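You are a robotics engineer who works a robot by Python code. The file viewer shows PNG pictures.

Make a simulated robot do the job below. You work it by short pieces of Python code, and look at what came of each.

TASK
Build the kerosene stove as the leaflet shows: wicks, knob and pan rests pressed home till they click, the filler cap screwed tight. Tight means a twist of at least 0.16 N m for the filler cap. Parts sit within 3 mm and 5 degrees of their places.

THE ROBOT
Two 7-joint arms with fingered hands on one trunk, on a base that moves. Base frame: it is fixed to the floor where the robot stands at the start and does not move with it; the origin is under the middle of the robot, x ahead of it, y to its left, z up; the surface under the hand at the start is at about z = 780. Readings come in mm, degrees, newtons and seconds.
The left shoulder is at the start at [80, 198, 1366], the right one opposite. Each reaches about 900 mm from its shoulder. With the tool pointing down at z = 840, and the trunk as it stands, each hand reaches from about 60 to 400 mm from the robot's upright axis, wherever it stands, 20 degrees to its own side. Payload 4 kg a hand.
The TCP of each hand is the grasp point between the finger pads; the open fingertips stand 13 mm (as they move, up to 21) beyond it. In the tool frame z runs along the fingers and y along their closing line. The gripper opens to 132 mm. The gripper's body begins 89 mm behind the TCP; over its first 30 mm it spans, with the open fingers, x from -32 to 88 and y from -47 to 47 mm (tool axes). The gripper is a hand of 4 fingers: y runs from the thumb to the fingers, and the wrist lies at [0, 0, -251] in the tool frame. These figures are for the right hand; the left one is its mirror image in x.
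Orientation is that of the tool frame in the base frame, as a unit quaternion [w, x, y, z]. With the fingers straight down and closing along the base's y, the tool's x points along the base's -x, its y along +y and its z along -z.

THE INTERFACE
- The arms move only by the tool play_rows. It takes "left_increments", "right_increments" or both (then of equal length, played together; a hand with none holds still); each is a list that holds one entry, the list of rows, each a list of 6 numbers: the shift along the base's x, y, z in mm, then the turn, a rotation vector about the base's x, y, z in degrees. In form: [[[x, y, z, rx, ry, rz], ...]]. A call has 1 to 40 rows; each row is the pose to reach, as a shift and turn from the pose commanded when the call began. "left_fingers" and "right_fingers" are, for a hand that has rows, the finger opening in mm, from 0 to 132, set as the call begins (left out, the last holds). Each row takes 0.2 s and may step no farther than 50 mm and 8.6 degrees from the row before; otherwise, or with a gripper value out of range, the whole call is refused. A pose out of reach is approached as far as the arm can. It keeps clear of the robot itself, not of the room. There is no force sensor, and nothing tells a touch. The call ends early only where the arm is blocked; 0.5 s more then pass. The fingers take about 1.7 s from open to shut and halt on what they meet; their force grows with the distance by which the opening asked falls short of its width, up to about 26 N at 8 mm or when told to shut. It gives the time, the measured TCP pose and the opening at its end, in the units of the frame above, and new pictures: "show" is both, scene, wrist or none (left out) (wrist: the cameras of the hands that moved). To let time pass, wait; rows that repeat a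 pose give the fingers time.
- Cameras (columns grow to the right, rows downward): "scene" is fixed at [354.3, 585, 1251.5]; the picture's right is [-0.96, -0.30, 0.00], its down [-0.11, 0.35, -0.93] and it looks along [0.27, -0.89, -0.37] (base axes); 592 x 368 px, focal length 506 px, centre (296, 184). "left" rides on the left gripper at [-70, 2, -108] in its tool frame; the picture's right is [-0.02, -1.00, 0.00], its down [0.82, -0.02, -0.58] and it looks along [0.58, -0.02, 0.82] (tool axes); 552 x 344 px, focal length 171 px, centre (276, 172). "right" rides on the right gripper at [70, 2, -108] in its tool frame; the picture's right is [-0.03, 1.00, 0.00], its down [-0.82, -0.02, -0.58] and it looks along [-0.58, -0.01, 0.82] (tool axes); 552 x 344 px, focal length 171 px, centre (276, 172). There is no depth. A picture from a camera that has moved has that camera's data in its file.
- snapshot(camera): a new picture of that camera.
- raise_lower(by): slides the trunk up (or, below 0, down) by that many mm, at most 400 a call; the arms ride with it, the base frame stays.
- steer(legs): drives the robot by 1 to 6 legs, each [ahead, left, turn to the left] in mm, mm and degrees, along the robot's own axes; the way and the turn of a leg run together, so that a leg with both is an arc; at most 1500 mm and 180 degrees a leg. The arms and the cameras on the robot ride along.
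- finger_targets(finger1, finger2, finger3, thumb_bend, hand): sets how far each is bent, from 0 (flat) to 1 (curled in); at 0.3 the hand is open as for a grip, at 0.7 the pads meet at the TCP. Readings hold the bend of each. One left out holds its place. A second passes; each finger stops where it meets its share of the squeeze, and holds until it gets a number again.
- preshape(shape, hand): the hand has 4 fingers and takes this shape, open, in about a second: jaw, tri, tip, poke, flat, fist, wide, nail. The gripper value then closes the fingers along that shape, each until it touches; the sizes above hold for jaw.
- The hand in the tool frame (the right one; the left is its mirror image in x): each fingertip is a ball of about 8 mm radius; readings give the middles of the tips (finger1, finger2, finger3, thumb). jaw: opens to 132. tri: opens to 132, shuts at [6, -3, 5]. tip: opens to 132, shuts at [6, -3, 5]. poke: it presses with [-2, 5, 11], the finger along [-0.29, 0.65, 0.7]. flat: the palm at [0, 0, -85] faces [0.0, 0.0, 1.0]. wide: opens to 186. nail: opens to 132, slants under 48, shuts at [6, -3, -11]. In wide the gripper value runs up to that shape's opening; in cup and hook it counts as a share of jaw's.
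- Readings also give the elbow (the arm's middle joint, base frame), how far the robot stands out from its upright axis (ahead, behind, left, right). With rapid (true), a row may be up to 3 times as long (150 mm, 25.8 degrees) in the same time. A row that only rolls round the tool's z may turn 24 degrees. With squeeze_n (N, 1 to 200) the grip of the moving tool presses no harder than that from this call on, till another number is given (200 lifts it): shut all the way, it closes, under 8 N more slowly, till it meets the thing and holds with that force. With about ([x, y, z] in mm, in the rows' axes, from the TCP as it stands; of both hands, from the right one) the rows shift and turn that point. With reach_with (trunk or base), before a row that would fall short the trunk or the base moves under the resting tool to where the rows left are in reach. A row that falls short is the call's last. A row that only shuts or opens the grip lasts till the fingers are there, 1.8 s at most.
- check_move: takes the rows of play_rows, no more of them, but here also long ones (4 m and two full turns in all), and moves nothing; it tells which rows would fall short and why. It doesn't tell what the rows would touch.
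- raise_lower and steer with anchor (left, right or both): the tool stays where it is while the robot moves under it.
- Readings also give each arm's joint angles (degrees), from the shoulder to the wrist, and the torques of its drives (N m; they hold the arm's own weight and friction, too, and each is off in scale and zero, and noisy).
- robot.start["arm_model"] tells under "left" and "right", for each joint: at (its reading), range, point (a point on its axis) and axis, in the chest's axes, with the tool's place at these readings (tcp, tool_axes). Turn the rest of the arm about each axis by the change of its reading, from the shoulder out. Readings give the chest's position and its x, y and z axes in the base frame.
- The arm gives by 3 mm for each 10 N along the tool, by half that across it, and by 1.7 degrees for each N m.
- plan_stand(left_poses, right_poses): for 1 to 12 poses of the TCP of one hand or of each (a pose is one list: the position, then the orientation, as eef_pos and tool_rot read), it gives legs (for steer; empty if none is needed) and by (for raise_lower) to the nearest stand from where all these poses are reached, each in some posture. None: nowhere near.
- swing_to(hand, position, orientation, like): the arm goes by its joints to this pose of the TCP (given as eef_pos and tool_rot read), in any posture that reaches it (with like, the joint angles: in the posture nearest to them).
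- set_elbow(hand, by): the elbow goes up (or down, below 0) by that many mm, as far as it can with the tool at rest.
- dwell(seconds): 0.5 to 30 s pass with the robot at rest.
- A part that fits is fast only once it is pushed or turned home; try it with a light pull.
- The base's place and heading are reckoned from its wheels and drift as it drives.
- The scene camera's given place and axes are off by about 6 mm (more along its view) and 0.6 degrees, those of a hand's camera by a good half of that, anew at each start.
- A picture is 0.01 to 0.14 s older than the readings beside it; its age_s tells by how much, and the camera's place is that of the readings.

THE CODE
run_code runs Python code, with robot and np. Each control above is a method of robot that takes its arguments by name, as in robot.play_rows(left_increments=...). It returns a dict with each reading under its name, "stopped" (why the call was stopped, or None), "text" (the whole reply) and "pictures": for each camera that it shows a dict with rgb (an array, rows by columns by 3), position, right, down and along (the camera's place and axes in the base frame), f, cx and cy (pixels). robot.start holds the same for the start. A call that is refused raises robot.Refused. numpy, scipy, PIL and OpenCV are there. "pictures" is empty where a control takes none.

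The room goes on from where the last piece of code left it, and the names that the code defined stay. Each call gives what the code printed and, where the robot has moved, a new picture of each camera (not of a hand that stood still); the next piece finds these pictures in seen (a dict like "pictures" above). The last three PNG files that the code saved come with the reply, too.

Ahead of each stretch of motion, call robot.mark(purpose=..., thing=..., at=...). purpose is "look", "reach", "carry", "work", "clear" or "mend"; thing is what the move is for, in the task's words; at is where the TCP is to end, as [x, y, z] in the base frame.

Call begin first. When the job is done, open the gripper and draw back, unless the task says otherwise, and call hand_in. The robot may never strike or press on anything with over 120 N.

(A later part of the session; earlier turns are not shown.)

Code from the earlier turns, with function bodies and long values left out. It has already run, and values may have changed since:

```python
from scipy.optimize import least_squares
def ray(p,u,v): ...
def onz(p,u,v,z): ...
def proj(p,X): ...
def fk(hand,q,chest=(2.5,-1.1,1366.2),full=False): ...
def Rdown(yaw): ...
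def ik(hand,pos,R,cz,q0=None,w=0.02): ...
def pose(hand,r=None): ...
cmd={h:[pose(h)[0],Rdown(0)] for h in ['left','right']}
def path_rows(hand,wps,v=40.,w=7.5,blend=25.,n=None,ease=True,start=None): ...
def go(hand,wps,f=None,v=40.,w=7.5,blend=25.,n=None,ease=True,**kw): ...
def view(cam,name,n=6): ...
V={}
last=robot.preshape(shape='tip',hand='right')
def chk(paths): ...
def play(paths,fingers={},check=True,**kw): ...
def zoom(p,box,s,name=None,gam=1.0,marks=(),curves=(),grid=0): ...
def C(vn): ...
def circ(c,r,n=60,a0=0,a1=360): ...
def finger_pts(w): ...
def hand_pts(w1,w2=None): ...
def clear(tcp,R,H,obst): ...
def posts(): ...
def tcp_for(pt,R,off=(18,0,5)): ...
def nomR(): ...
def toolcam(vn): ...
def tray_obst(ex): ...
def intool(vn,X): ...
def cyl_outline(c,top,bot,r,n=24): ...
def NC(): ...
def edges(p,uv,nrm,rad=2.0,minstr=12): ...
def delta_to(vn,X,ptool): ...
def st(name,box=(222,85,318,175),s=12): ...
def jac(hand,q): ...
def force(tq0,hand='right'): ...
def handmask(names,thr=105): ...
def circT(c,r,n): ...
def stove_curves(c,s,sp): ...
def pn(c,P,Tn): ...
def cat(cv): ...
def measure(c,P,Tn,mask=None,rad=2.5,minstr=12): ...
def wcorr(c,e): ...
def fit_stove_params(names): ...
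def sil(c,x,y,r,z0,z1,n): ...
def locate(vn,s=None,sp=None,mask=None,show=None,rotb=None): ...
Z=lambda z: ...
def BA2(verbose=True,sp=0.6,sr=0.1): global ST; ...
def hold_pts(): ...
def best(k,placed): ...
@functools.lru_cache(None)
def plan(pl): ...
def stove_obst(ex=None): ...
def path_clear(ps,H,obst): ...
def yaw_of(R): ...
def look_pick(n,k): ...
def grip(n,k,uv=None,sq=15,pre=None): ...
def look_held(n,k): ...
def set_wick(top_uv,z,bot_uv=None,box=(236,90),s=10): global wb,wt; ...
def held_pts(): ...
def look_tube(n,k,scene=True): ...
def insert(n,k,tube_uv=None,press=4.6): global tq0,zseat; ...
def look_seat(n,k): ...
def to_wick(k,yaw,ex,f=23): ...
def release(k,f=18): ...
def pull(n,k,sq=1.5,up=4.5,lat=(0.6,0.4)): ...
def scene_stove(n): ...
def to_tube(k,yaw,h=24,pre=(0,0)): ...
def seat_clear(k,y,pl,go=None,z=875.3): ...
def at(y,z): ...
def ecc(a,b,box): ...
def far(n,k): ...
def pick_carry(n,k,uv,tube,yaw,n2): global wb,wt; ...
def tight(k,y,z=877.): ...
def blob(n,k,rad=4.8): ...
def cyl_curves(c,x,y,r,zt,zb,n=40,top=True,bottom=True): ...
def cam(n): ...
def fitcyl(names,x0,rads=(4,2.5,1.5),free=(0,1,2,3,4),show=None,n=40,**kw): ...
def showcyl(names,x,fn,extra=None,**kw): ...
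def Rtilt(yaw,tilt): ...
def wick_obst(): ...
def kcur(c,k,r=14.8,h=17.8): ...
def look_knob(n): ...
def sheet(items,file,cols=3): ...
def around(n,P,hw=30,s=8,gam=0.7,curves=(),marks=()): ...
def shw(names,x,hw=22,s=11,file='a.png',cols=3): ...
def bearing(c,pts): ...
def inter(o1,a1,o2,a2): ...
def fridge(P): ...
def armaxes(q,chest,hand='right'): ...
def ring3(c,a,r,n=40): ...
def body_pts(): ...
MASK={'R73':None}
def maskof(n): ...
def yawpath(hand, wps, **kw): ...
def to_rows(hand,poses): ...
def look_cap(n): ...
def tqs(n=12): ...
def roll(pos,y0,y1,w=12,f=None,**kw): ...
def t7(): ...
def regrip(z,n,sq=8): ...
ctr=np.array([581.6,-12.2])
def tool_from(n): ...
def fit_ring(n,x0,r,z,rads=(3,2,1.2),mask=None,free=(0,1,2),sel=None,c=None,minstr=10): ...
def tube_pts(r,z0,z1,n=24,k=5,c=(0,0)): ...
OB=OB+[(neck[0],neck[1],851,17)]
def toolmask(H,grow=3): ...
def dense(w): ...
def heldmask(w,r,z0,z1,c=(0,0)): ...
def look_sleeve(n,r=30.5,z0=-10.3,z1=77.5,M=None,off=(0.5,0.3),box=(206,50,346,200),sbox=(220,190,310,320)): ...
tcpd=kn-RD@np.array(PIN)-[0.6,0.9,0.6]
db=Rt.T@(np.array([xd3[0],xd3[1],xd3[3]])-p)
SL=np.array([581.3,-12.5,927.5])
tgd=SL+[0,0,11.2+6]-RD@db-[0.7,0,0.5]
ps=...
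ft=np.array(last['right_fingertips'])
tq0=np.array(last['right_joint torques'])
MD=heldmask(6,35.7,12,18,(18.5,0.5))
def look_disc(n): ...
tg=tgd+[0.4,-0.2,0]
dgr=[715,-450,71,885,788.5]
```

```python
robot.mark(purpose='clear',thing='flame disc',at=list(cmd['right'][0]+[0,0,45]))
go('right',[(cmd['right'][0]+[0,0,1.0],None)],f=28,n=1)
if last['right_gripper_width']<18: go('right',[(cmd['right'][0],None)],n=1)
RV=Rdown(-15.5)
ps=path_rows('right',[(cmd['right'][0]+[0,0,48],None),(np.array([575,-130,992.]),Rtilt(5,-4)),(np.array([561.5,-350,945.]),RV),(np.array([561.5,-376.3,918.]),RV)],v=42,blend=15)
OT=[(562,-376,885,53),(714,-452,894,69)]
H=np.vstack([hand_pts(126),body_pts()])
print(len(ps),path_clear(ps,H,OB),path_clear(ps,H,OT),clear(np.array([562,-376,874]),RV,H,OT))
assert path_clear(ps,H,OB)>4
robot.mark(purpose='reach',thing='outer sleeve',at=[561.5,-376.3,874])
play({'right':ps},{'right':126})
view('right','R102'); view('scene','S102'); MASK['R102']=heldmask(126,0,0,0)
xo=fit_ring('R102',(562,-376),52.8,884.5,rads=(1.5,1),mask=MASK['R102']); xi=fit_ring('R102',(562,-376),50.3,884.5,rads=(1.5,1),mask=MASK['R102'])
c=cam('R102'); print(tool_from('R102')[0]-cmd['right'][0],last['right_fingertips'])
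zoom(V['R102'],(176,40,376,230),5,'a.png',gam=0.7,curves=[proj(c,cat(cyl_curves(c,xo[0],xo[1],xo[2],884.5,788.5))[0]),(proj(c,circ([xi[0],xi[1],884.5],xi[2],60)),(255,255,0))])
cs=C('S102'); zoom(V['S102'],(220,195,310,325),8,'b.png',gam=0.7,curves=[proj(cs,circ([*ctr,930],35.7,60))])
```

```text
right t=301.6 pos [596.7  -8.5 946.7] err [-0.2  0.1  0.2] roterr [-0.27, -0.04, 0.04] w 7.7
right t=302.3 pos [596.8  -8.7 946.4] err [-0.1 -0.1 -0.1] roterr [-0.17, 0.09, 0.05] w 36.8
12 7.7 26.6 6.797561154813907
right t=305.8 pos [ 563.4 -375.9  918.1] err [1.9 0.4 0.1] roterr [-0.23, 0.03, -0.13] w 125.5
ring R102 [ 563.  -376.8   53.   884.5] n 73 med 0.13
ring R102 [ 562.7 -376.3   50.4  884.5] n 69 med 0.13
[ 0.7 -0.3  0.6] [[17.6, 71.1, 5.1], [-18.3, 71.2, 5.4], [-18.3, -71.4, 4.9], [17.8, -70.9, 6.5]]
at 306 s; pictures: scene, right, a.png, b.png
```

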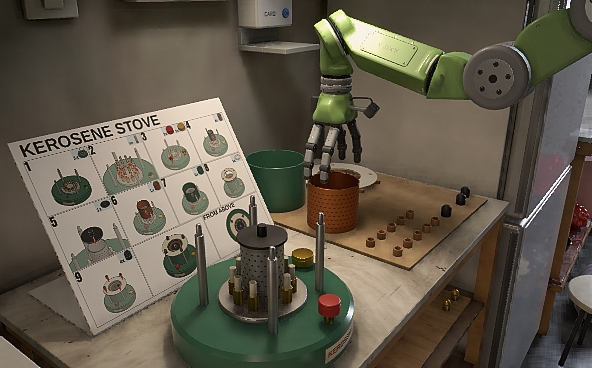

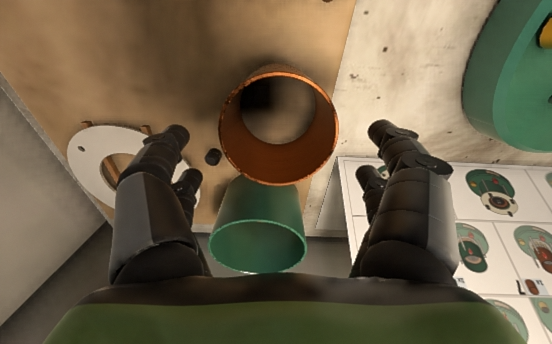

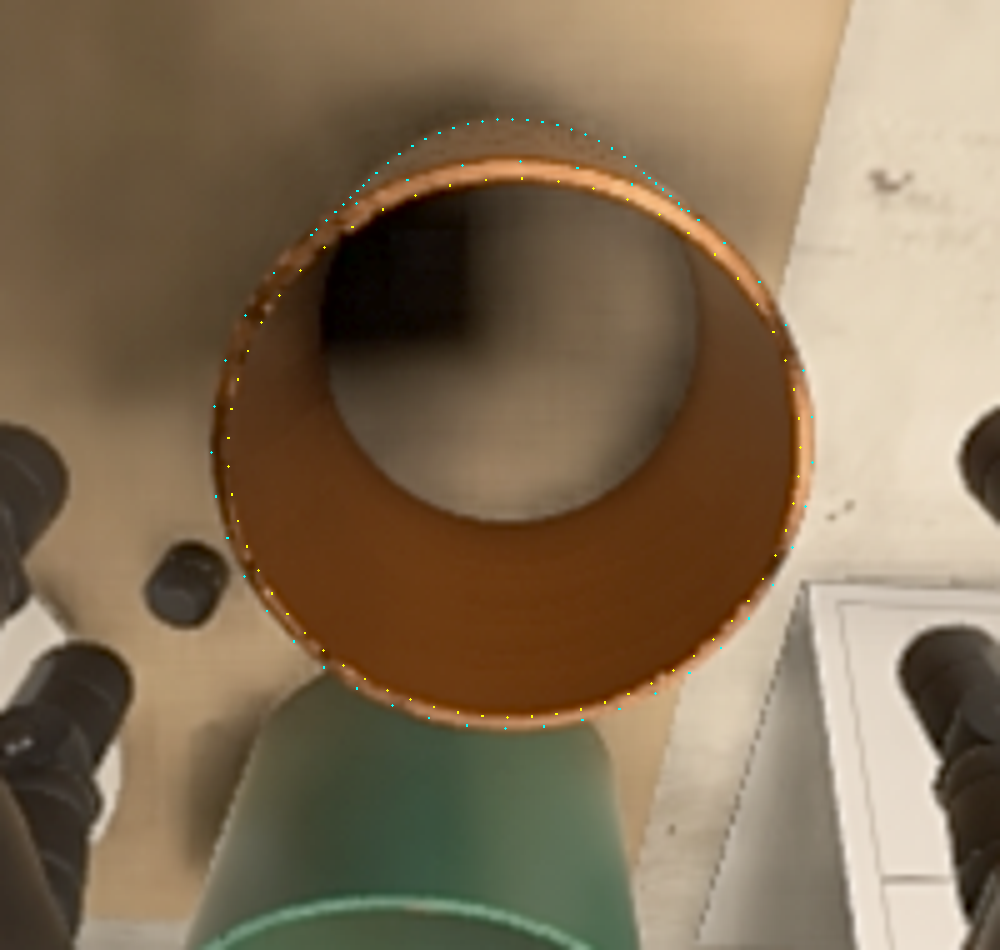

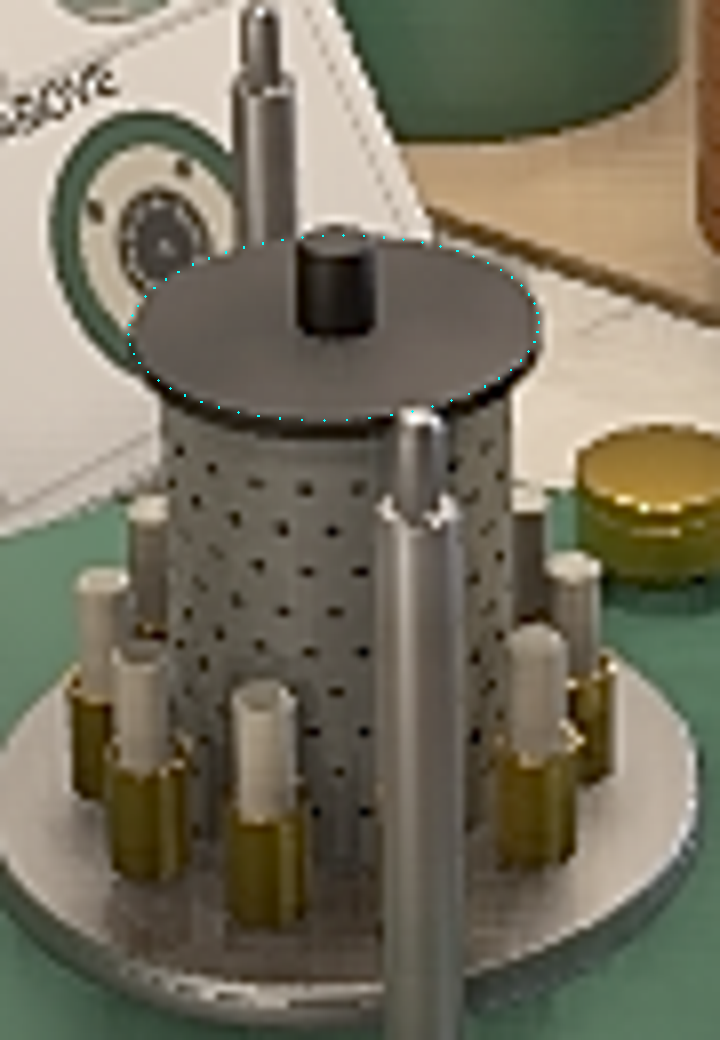

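```python
tg=np.array([562.0,-376.4,874.0])
go('right',[(tg,None)],v=20)
go('right',[(tg,None)],f=0,n=1,squeeze_n=16)
print(last['right_fingertips'])
view('right','R103'); view('scene','S103'); MASK['R103']=heldmask(96,0,0,0)
xi=fit_ring('R103',(562.8,-376.5),50.4,884.5,rads=(2,1.2),mask=MASK['R103'],free=(0,1,3))
p,Rt=tool_from('R103'); ctop=Rt.T@(np.array([xi[0],xi[1],xi[3]])-p); print('rim centre in tool',ctop)
c=cam('R103'); zoom(V['R103'],(176,40,376,230),5,'a.png',gam=0.7,curves=[proj(c,cat(cyl_curves(c,xi[0],xi[1],53,xi[3],xi[3]-96))[0]),(proj(c,circ([xi[0],xi[1],xi[3]],xi[2],60)),(255,255,0)),(proj(c,circ([xi[0],xi[1],xi[3]-96],xi[2],60)),(255,0,255))])
```

```text
right t=307.1 pos [ 563.  -375.3  875.2] err [1.  1.1 1.2] roterr [-0.33, 0.16, -0.01] w 125.5
right t=309.1 pos [ 563.1 -375.6  875. ] err [1.1 0.8 1. ] roterr [-0.34, 0.05, -0.01] w 93.9
[[17.7, 54.7, 4.8], [-18.3, 54.5, 5.2], [-17.3, -55.1, 4.5], [18.9, -55.2, 5.9]]
ring R103 [ 563.  -375.4   50.4  883.1] n 50 med 0.15
rim centre in tool [ 0.4 -0.3 -8.9]
at 309 s; pictures: scene, right, a.png
```

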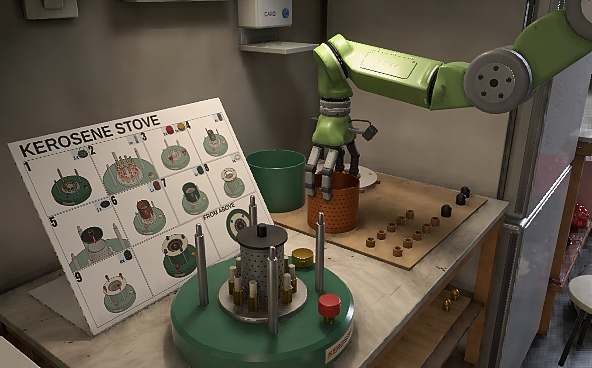

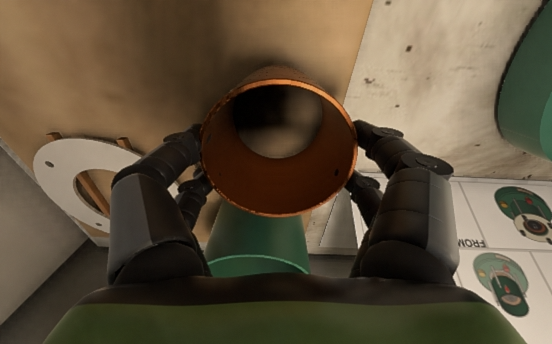

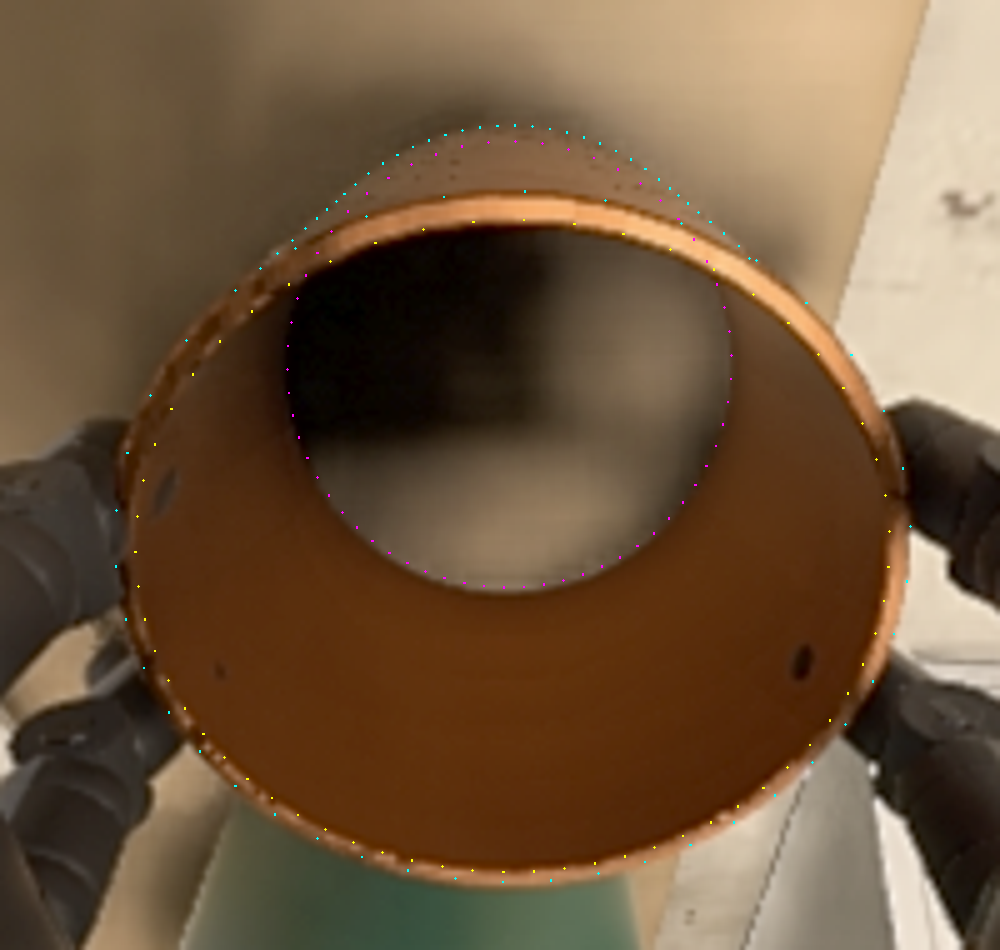

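```python
tg=np.array([581.1,-12.4,974.0])
OB2=OB+[(*ctr,930,35.7),(*ctr,946,6.2)]
ps=path_rows('right',[(np.array([562,-376.4,915.]),None),(np.array([565,-300,1020.]),None),(np.array([572,-200,1064.]),None),(np.array([581.1,-12.4,1064.]),None),(tg,None)],v=40,blend=14)
H=np.vstack([hand_pts(94),body_pts(),tube_pts(53,-9,86.5,48,8)])
OT=[(714,-452,894,69)]
print(len(ps),path_clear(ps,H,OB2),path_clear(ps,H,OT))
assert path_clear(ps,H,OB2)>6
robot.mark(purpose='carry',thing='outer sleeve',at=list(tg))
play({'right':ps},squeeze_n=14)
view('right','R104'); view('scene','S104'); tq0=np.array(last['right_joint torques'])
MC=heldmask(94,53,-9,86.5)
look_sleeve('R104',r=53,z0=-9,z1=86.5,M=MC,off=(0.3,-0.3),box=(186,30,366,230),sbox=(205,185,325,330));
```

```text
16 9.3 47.3
right t=313.1 pos [581.3 -11.6 974.2] err [0.2 0.8 0.2] roterr [-0.1, 0.13, -0.13] w 93.0
R104 e [ 0.01 -1.02 -1.17  0.01 -0.16  0.31] n 113 med 0.1 tool [581.37 -11.98 974.77] tool-cmd [0.27 0.42 0.77]
top [581.  -12.2 983.8] bot [581.4 -12.1 888.3] (array([0., 0., 0.]), -0.0)
at 313 s; pictures: scene, right, a.png, b.png
```

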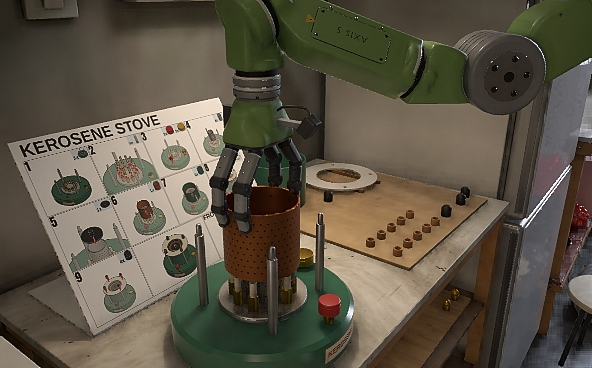

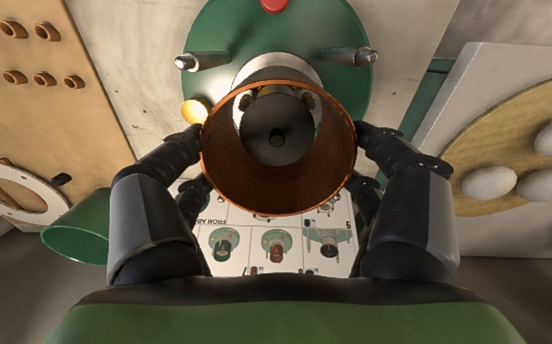

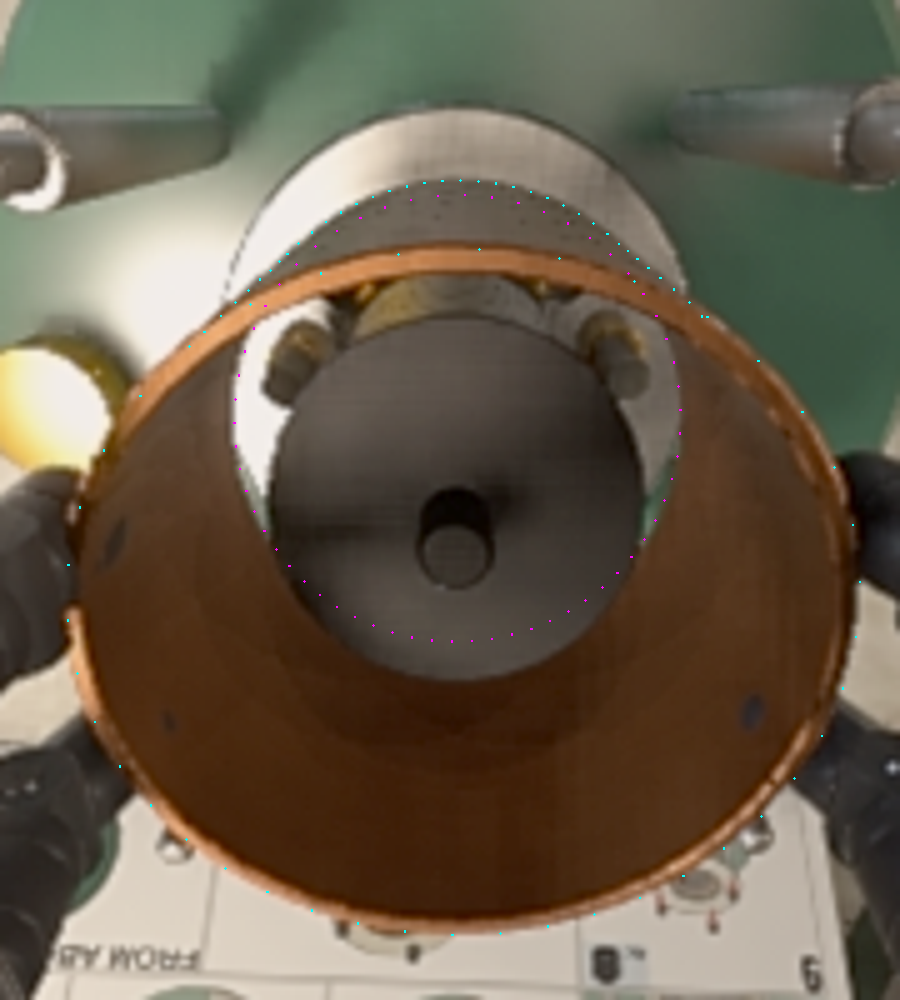

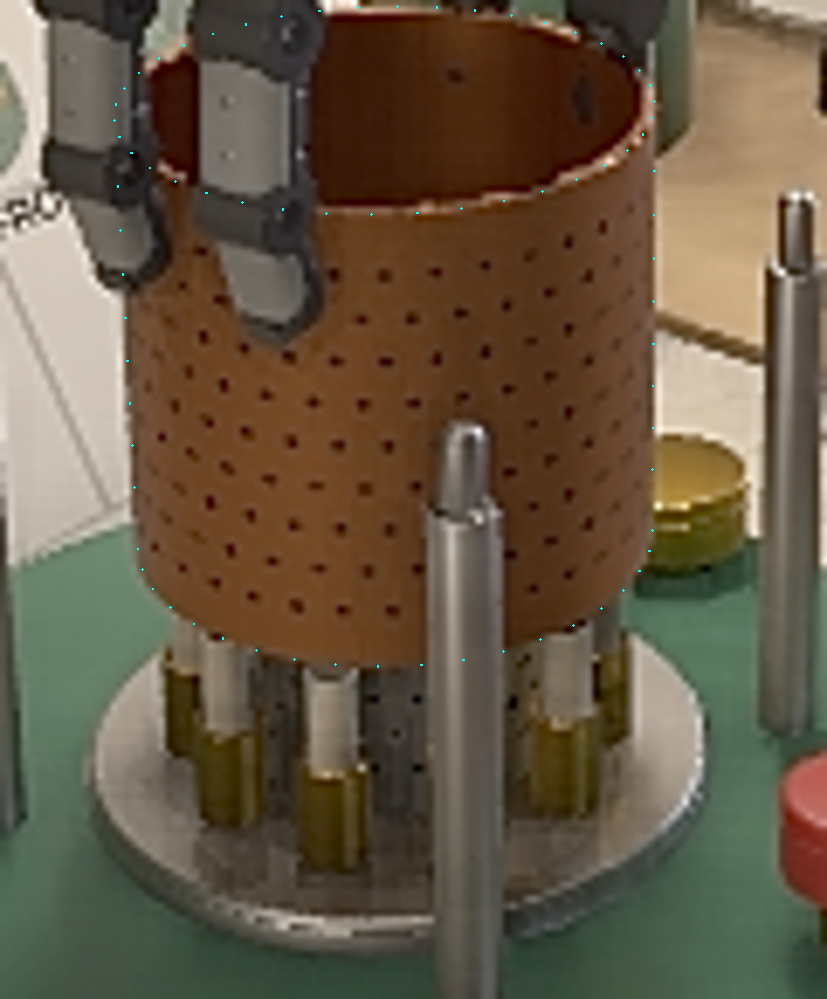

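```python
robot.mark(purpose='carry',thing='outer sleeve',at=[581.1,-12.4,923.5])
go('right',[(np.array([581.1,-12.4,941.0]),None)],v=8)
F=force(tq0); print(F)
if F[1]<3.5:
    go('right',[(np.array([581.1,-12.4,923.0]),None)],v=6)
view('right','R105'); view('scene','S105')
look_sleeve('R105',r=53,z0=-9,z1=86.5,M=MC,off=(0.3,-0.3),box=(186,30,366,230),sbox=(205,195,325,340));
```

```text
right t=314.9 pos [582.7 -11.5 941.9] err [1.6 0.9 0.9] roterr [-0.1, 0.13, -0.13] w 93.0
(array([ 0.8,  0.8, -0.4]), 0.10731553527714469)
right t=316.4 pos [582.4 -13.2 924.4] err [ 1.3 -0.8  1.4] roterr [-0.21, 0.14, -0.13] w 93.0
R105 e [-0.6  -1.11  0.19  0.13  0.06  0.  ] n 108 med 0.12 tool [581.63 -12.46 924.64] tool-cmd [ 0.53 -0.06  1.64]
top [581.2 -12.7 933.6] bot [581.4 -12.8 838.1] (array([1.9, 0. , 1.9]), 3.4999793853227787)
at 316 s; pictures: scene, right, a.png, b.png
```

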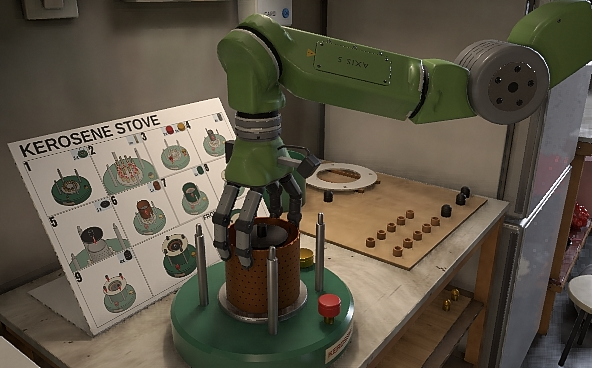

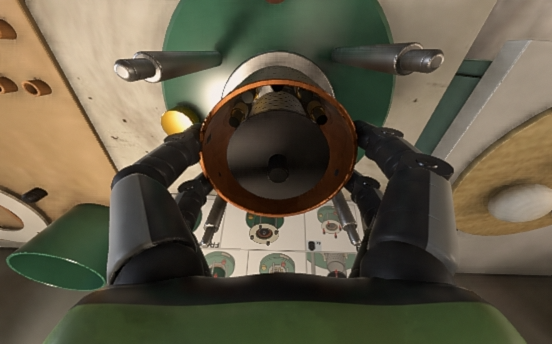

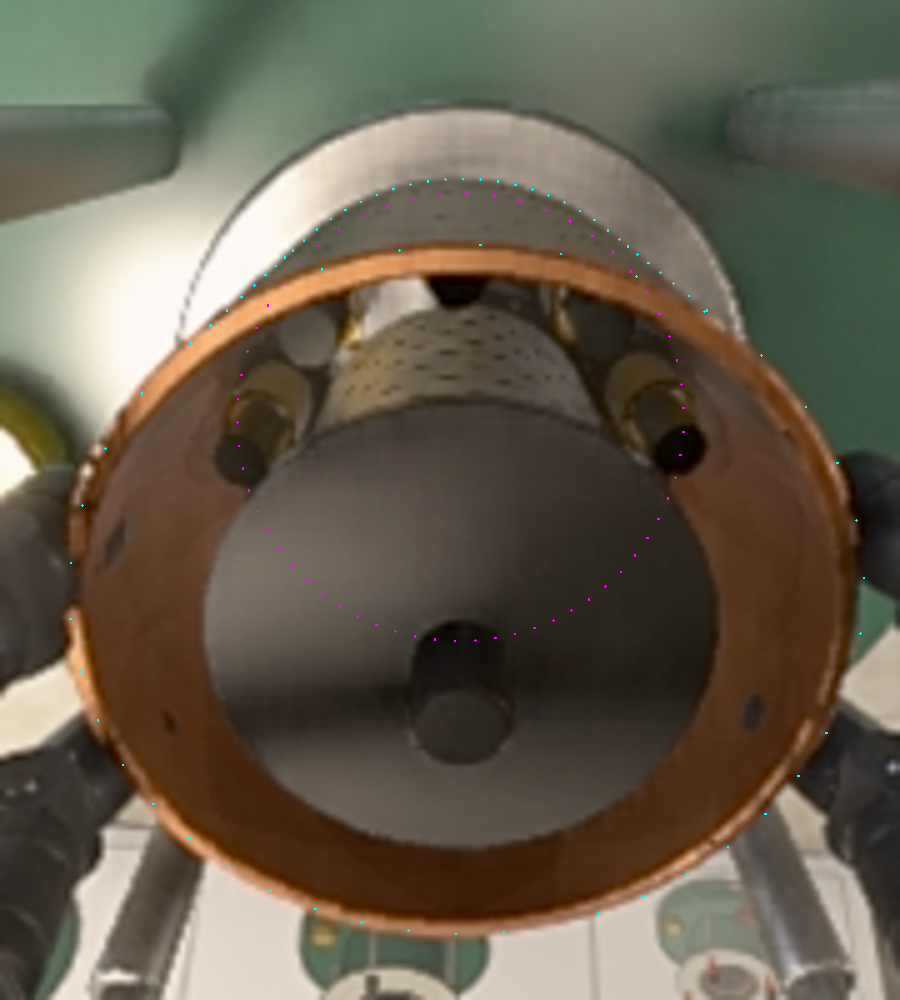

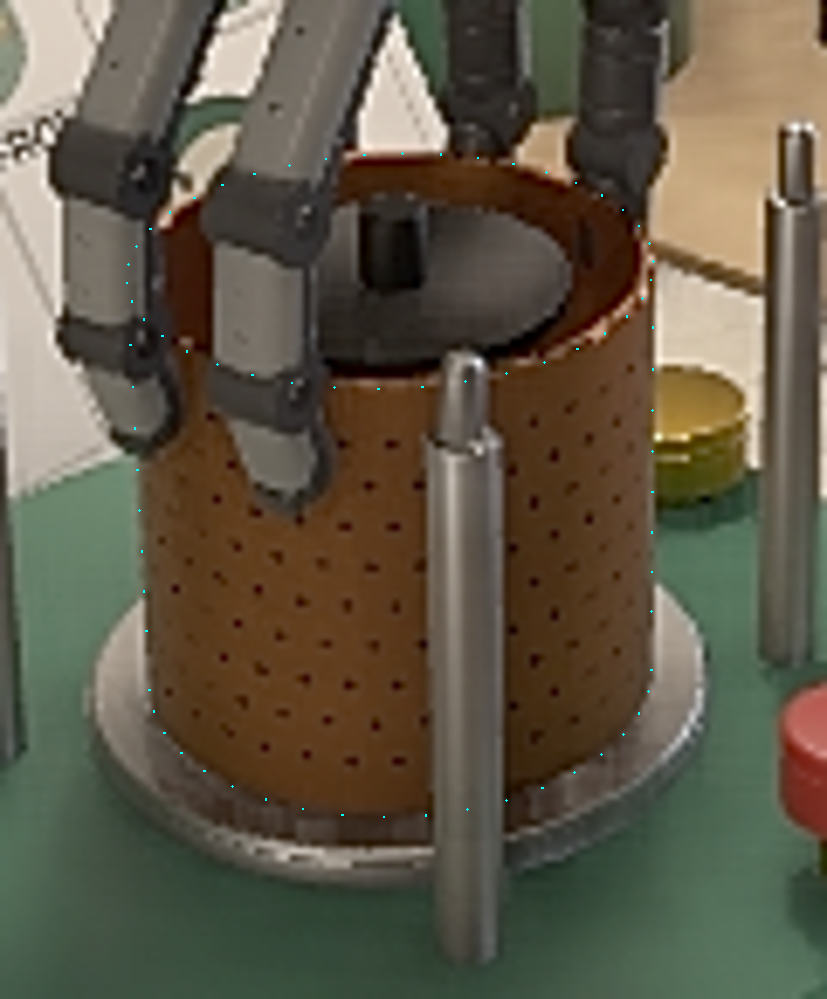

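```python
MASK['R104']=MC; MASK['R105']=MC; MASK['R103']=MC
xr=fitcyl(['S97','R102','R105','R104','R2','R97'],[714,-452,68.5,894,788.5],rads=(3,2,1.2),free=(0,1,2,3),show='a.png')
view('scene','S106')
ring0=np.array([600,-625,805.])
sheet([around(n,ring0,hw,480/(2*hw)) for n,hw in [('R73',110),('R97',100),('R102',70),('R103',70),('S106',45),('R91',60)]],'b.png',3)
```

```text
fit [ 714.  -452.1   67.8  892.7  788.5] med px 0.41 [66, 31, 33, 40, 36, 22]
at 316 s; pictures: a.png, b.png
```

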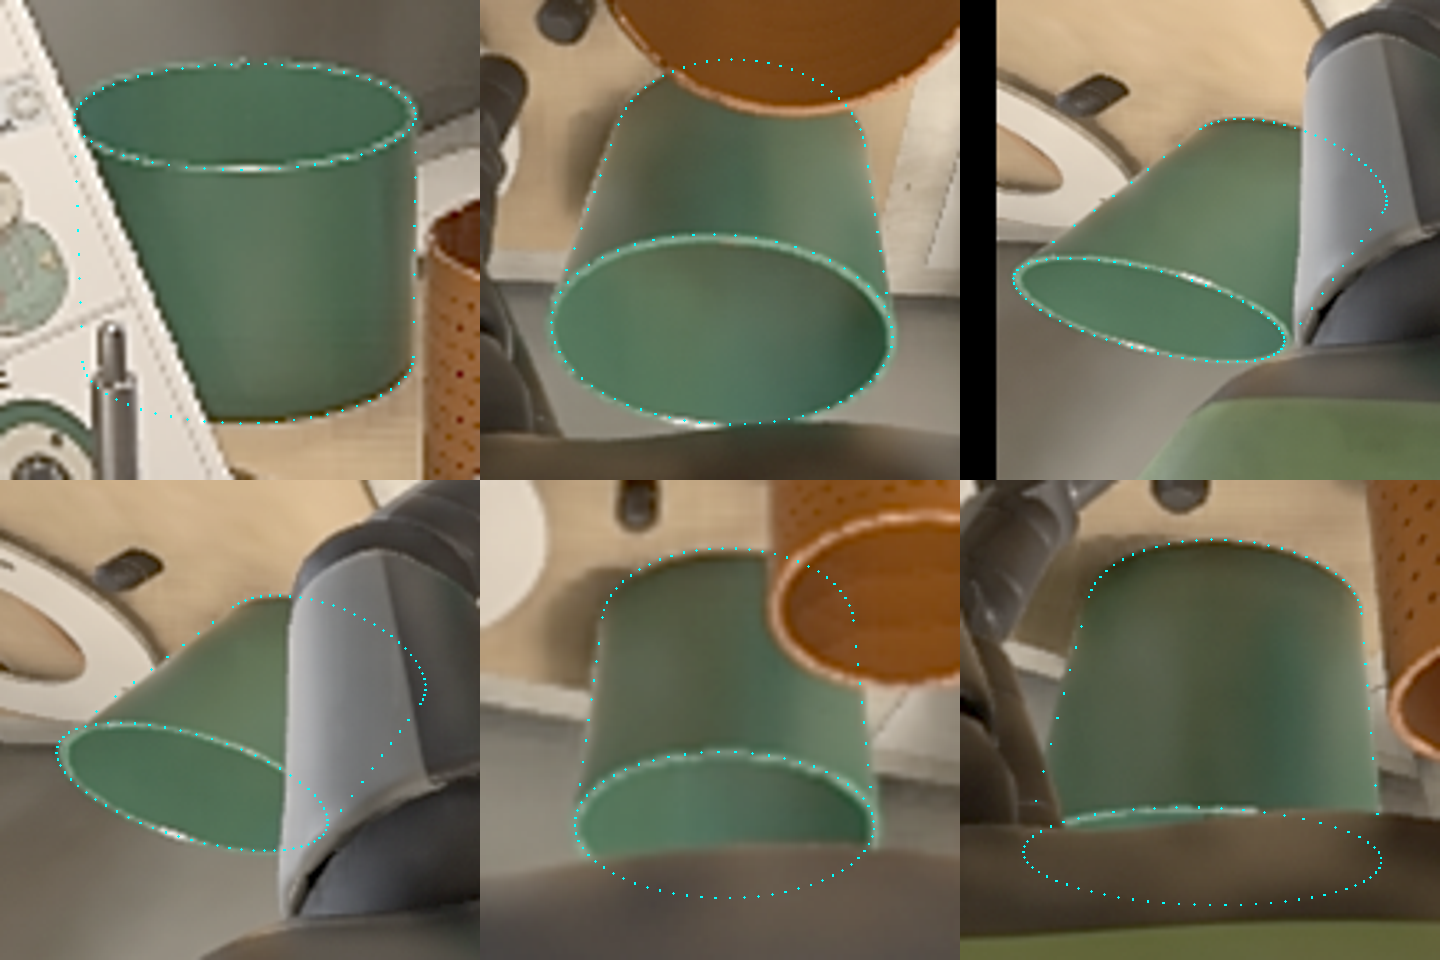

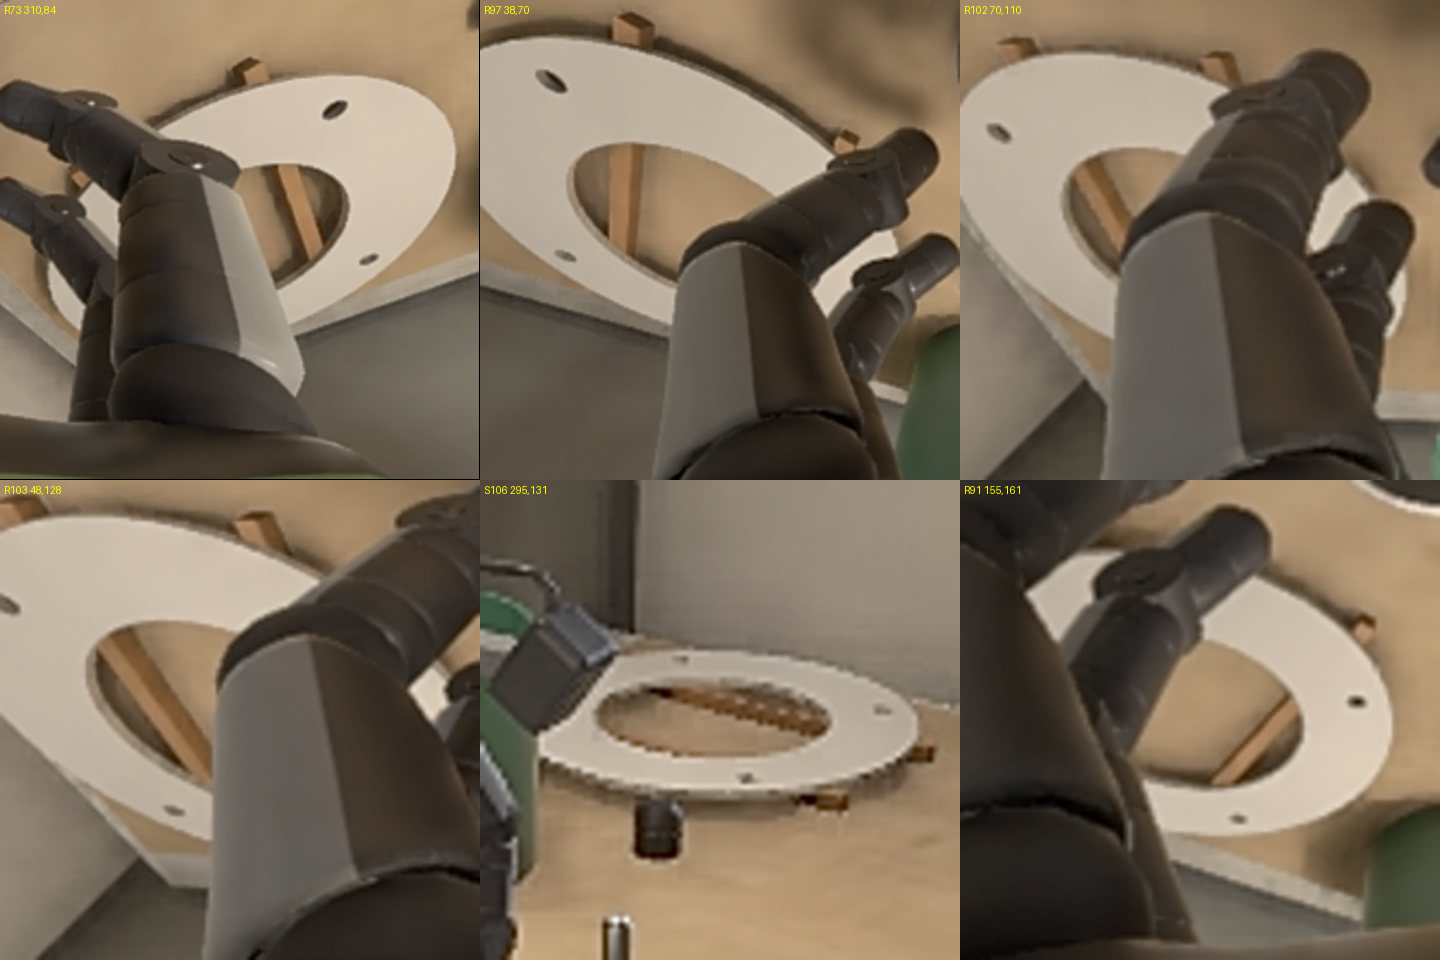

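```python
MASK['R73']=heldmask(40,0,0,0); MASK['S106']=None; MASK['S104']=None
def fit_rings(names,x0,rads=(4,2.5,1.2)):
    x=np.array(x0,float) # cx,cy,z,ro,ri
    def pts(y): return cat([circT(np.array(y[:3]),y[3],90),circT(np.array(y[:3]),y[4],60)])
    for rad in rads:
        ms=[measure(cam(n),*pts(x),maskof(n),rad,14) for n in names]
        def f(y): return np.concatenate([((proj(cam(n),pts(y)[0])-m)*nn).sum(1)[ok]/0.4 for n,(m,nn,ok) in zip(names,ms)])
        o=least_squares(f,x,loss='cauchy'); x=o.x
    print(x,np.median(np.abs(o.fun))*.4,[m[2].sum() for m in ms]); return x
rg=fit_rings(['R73','R97','R102','R103','S104','R91','R98','R3'],[600,-625,802,100,58],rads=(6,4,2.5,1.2))
sheet([around(n,rg[:3],hw,480/(2*hw),curves=[proj(cam(n),circ(rg[:3],rg[3],90)),proj(cam(n),circ(rg[:3],rg[4],60))]) for n,hw in [('R73',110),('R97',100),('R102',70),('R98',120),('S104',45),('R91',60)]],'b.png',3)
```

```text
[ 606.7 -635.   801.5  100.4   57.9] 0.20056290785433967 [np.int64(56), np.int64(80), np.int64(63), np.int64(48), np.int64(137), np.int64(45), np.int64(24), np.int64(69)]
at 316 s; pictures: b.png
```

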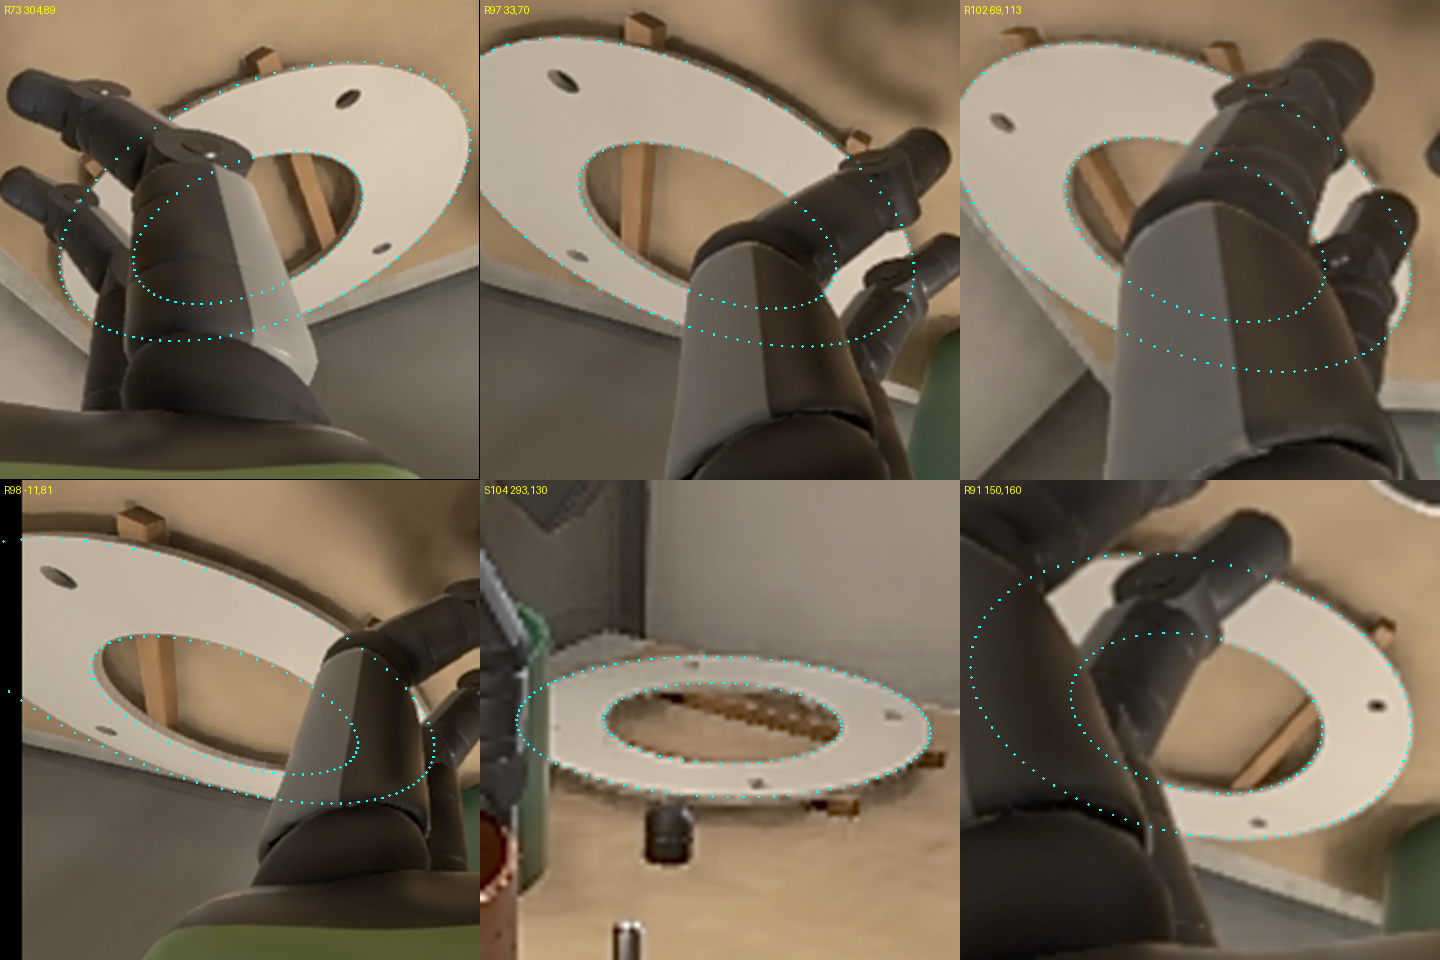

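```python
def pol(P,c): d=P[:2]-c[:2]; return round(float(np.hypot(*d)),1),round(float(np.degrees(np.arctan2(d[1],d[0]))),1)
for n,uv in [('R73',(463.5,133.9)),('R73',(479.1,202.7)),('R97',(67.6,103.75)),('R97',(73.4,176.3)),('R91',(254.25,216.5)),('R91',(224.5,245.75))]:
    print('hole',n,pol(onz(cam(n),*uv,801.5),rg))
for n,uv in [('R73',(304+266/2.1818,89+66/2.1818)),('R73',(304+312/2.1818,89+200/2.1818)),('R73',(304+94/2.1818,89+168/2.1818)),('R97',(33+165/2.4,70+33/2.4)),('R97',(33+157/2.4,70+200/2.4)),('R97',(33+378/2.4,70+145/2.4))]:
    P=onz(cam(n),*uv,798.5); print('bar',n,P,pol(P,rg))
print(last['chest position'],last['trunk travel left (down, up)'])
q0=np.array(V['R102']['read']['right_joint angles'])
for cz in (1387,1330,1290,1260,1230):
    out=[]
    for name,pos,R in [('drum20',[714,-452,878],Rtilt(-15.5,-20)),('drum25',[714,-452,878],Rtilt(-15.5,-25)),('drum15',[714,-452,878],Rtilt(-15.5,-15)),('ring',[533,-608,805],Rdown(70)),('rest4',[606,-484,815],Rtilt(0,-8)),('high',[582,-12,1075],Rtilt(-15.5,-20))]:
        q,e=ik('right',np.array(pos,float),R,cz,q0); out.append('%s %.0f J4=%.0f'%(name,e,q[3]))
    print(cz,out)
```

```text
hole R73 (85.1, 113.6)
hole R73 (84.8, 24.0)
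hole R97 (85.7, -156.2)
hole R97 (84.7, -67.3)
hole R91 (86.0, 113.0)
hole R91 (86.0, 24.4)
bar R73 [ 531.3 -564.7  798.5] (103.1, 137.0)
bar R73 [ 618.6 -598.7  798.5] (38.2, 71.8)
bar R73 [ 503.  -638.1  798.5] (103.8, -178.3)
bar R97 [ 501.4 -634.4  798.5] (105.3, 179.7)
bar R97 [ 590.4 -668.9  798.5] (37.7, -115.7)
bar R97 [ 528.9 -561.8  798.5] (106.8, 136.8)
[3.1, 2.2, 1385.7] [-796.0, 44.0]
1387 ['drum20 15 J4=31', 'drum25 14 J4=42', 'drum15 23 J4=23', 'ring 39 J4=19', 'rest4 9 J4=29', 'high 0 J4=80']
1330 ['drum20 0 J4=36', 'drum25 0 J4=45', 'drum15 5 J4=19', 'ring 19 J4=19', 'rest4 0 J4=41', 'high 0 J4=67']
1290 ['drum20 0 J4=43', 'drum25 0 J4=51', 'drum15 0 J4=30', 'ring 6 J4=19', 'rest4 0 J4=48', 'high 0 J4=56']
1260 ['drum20 0 J4=46', 'drum25 0 J4=54', 'drum15 0 J4=36', 'ring 0 J4=25', 'rest4 0 J4=51', 'high 0 J4=47']
1230 ['drum20 0 J4=48', 'drum25 0 J4=56', 'drum15 0 J4=39', 'ring 0 J4=32', 'rest4 0 J4=54', 'high 0 J4=37']
at 316 s; pictures: none, as the robot has not moved
```

```python
ql=np.array(last['left_joint angles']); pl,Rl=pose('left'); print(ql,pl,last['left_elbow'])
for cz in (1320,1250): 
    q,e=ik('left',pl,Rl,cz,ql); print(cz,q,e,fk('left',q,(2.5,-1.1,cz),True)[2][3])
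RG=Rtilt(-15.5,-15)
gdrum=np.array([714,-452.1,876.])-RG@[0,0,5]
hover=gdrum+[-0.7,-0.3,175]
ps=path_rows('right',[(np.array([581.1,-12.4,990.]),None),(np.array([590,-200,1030.]),Rtilt(-15.5,-6)),(np.array([640,-420,1050.]),Rtilt(-15.5,-13)),(hover,RG)],v=42,blend=20)
H=np.vstack([hand_pts(124),body_pts()])
OB3=OB2+[(*ctr,934.5,53)]
LF0=np.array([668,-291.]); LFd=np.array([145,388.]); LFd/=np.linalg.norm(LFd); LFn=np.array([-LFd[1],LFd[0]])
print(hover,len(ps),path_clear(ps,H,OB3))
# leaflet's top right corner from the scene and a hand picture
cs=C('S106'); o,d=ray(cs,218,98)
t=np.linalg.solve(np.c_[d[:2],LFn],LF0-o[:2]); print('leaflet top corner',o+d*t[0])
print(chk({'right':ps}))
```

```text
[  59.    -4.1   24.3   83.4  133.   130.1 -106.1] [279.4 528.7 858.4] [118.6, 265.4, 1077.0]
1320 [  59.    -9.2   40.    81.4  120.8  146.7 -118.2] 0.007603488409218222 [ 127.1  274.6 1028.3]
1250 [  59.   -19.1   68.4   66.6  112.7  156.2 -126.3] 0.016442625619109127 [ 130.1  279.7 1009.1]
[ 712.1 -452.1 1055.8] 15 7.2
leaflet top corner [ 795.5 -338.7 1048.5]
every row is in reach
right fingertips at the last pose, as now bent (base frame): [[712.0, -394.0, 1046.0], [745.0, -405.0, 1056.0], [716.0, -510.0, 1056.0], [682.0, -500.0, 1045.0]]
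at 316 s; pictures: scene
```

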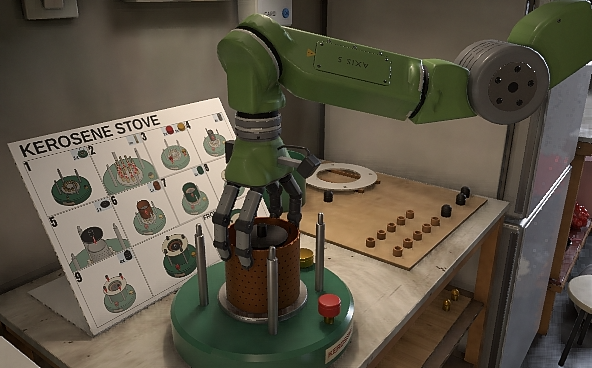

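```python
robot.mark(purpose='clear',thing='outer sleeve',at=[581.1,-12.4,990])
go('right',[(np.array([581.1,-12.4,924.5]),None)],f=122,n=1)
if last['right_gripper_width']<112: go('right',[(cmd['right'][0],None)],n=1)
view('right','R107'); view('scene','S107')
ps=path_rows('right',[(np.array([581.1,-12.4,990.]),None),(np.array([590,-200,1030.]),Rtilt(-15.5,-6)),(np.array([640,-420,1050.]),Rtilt(-15.5,-13)),(hover,RG)],v=42,blend=20)
robot.mark(purpose='reach',thing='drum',at=list(gdrum))
play({'right':ps})
last=robot.preshape(shape='wide',hand='right'); print(last['right_fingertips'],last['right_gripper_width'],last['chest position'])
view('right','R108'); view('scene','S108'); MASK['S108']=None
xc2=fitcyl(['S108'],[*ctr,53,934.5,838.5],rads=(2,1.2),free=(0,3),show='a.png')
c=cam('R108'); zoom(V['R108'],(176,20,376,210),5,'b.png',gam=0.7,curves=[proj(c,cat(cyl_curves(c,714,-452.1,68.5,893,788.5))[0])])
```

```text
right t=317.1 pos [582.2 -13.4 924.6] err [ 1.1 -1.   0.1] roterr [-0.21, 0.14, -0.01] w 97.9
right t=318.6 pos [582.5 -11.6 924.8] err [1.4 0.8 0.3] roterr [-0.1, 0.13, -0.13] w 121.8
right t=322.3 pos [ 704.6 -450.1 1051.9] err [-7.5  1.9 -3.9] roterr [-0.14, -1.86, -2.13] w 122.4
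[[17.9, 100.4, -10.7], [-18.1, 102.9, -13.7], [-18.8, -99.1, -9.9], [19.1, -100.2, -14.1]] 184.6 [0.0, 3.2, 1387.3]
fit [581.1 -12.2  53.  933.7 838.5] med px 0.26 [67]
at 323 s; pictures: scene, right, a.png, b.png
```

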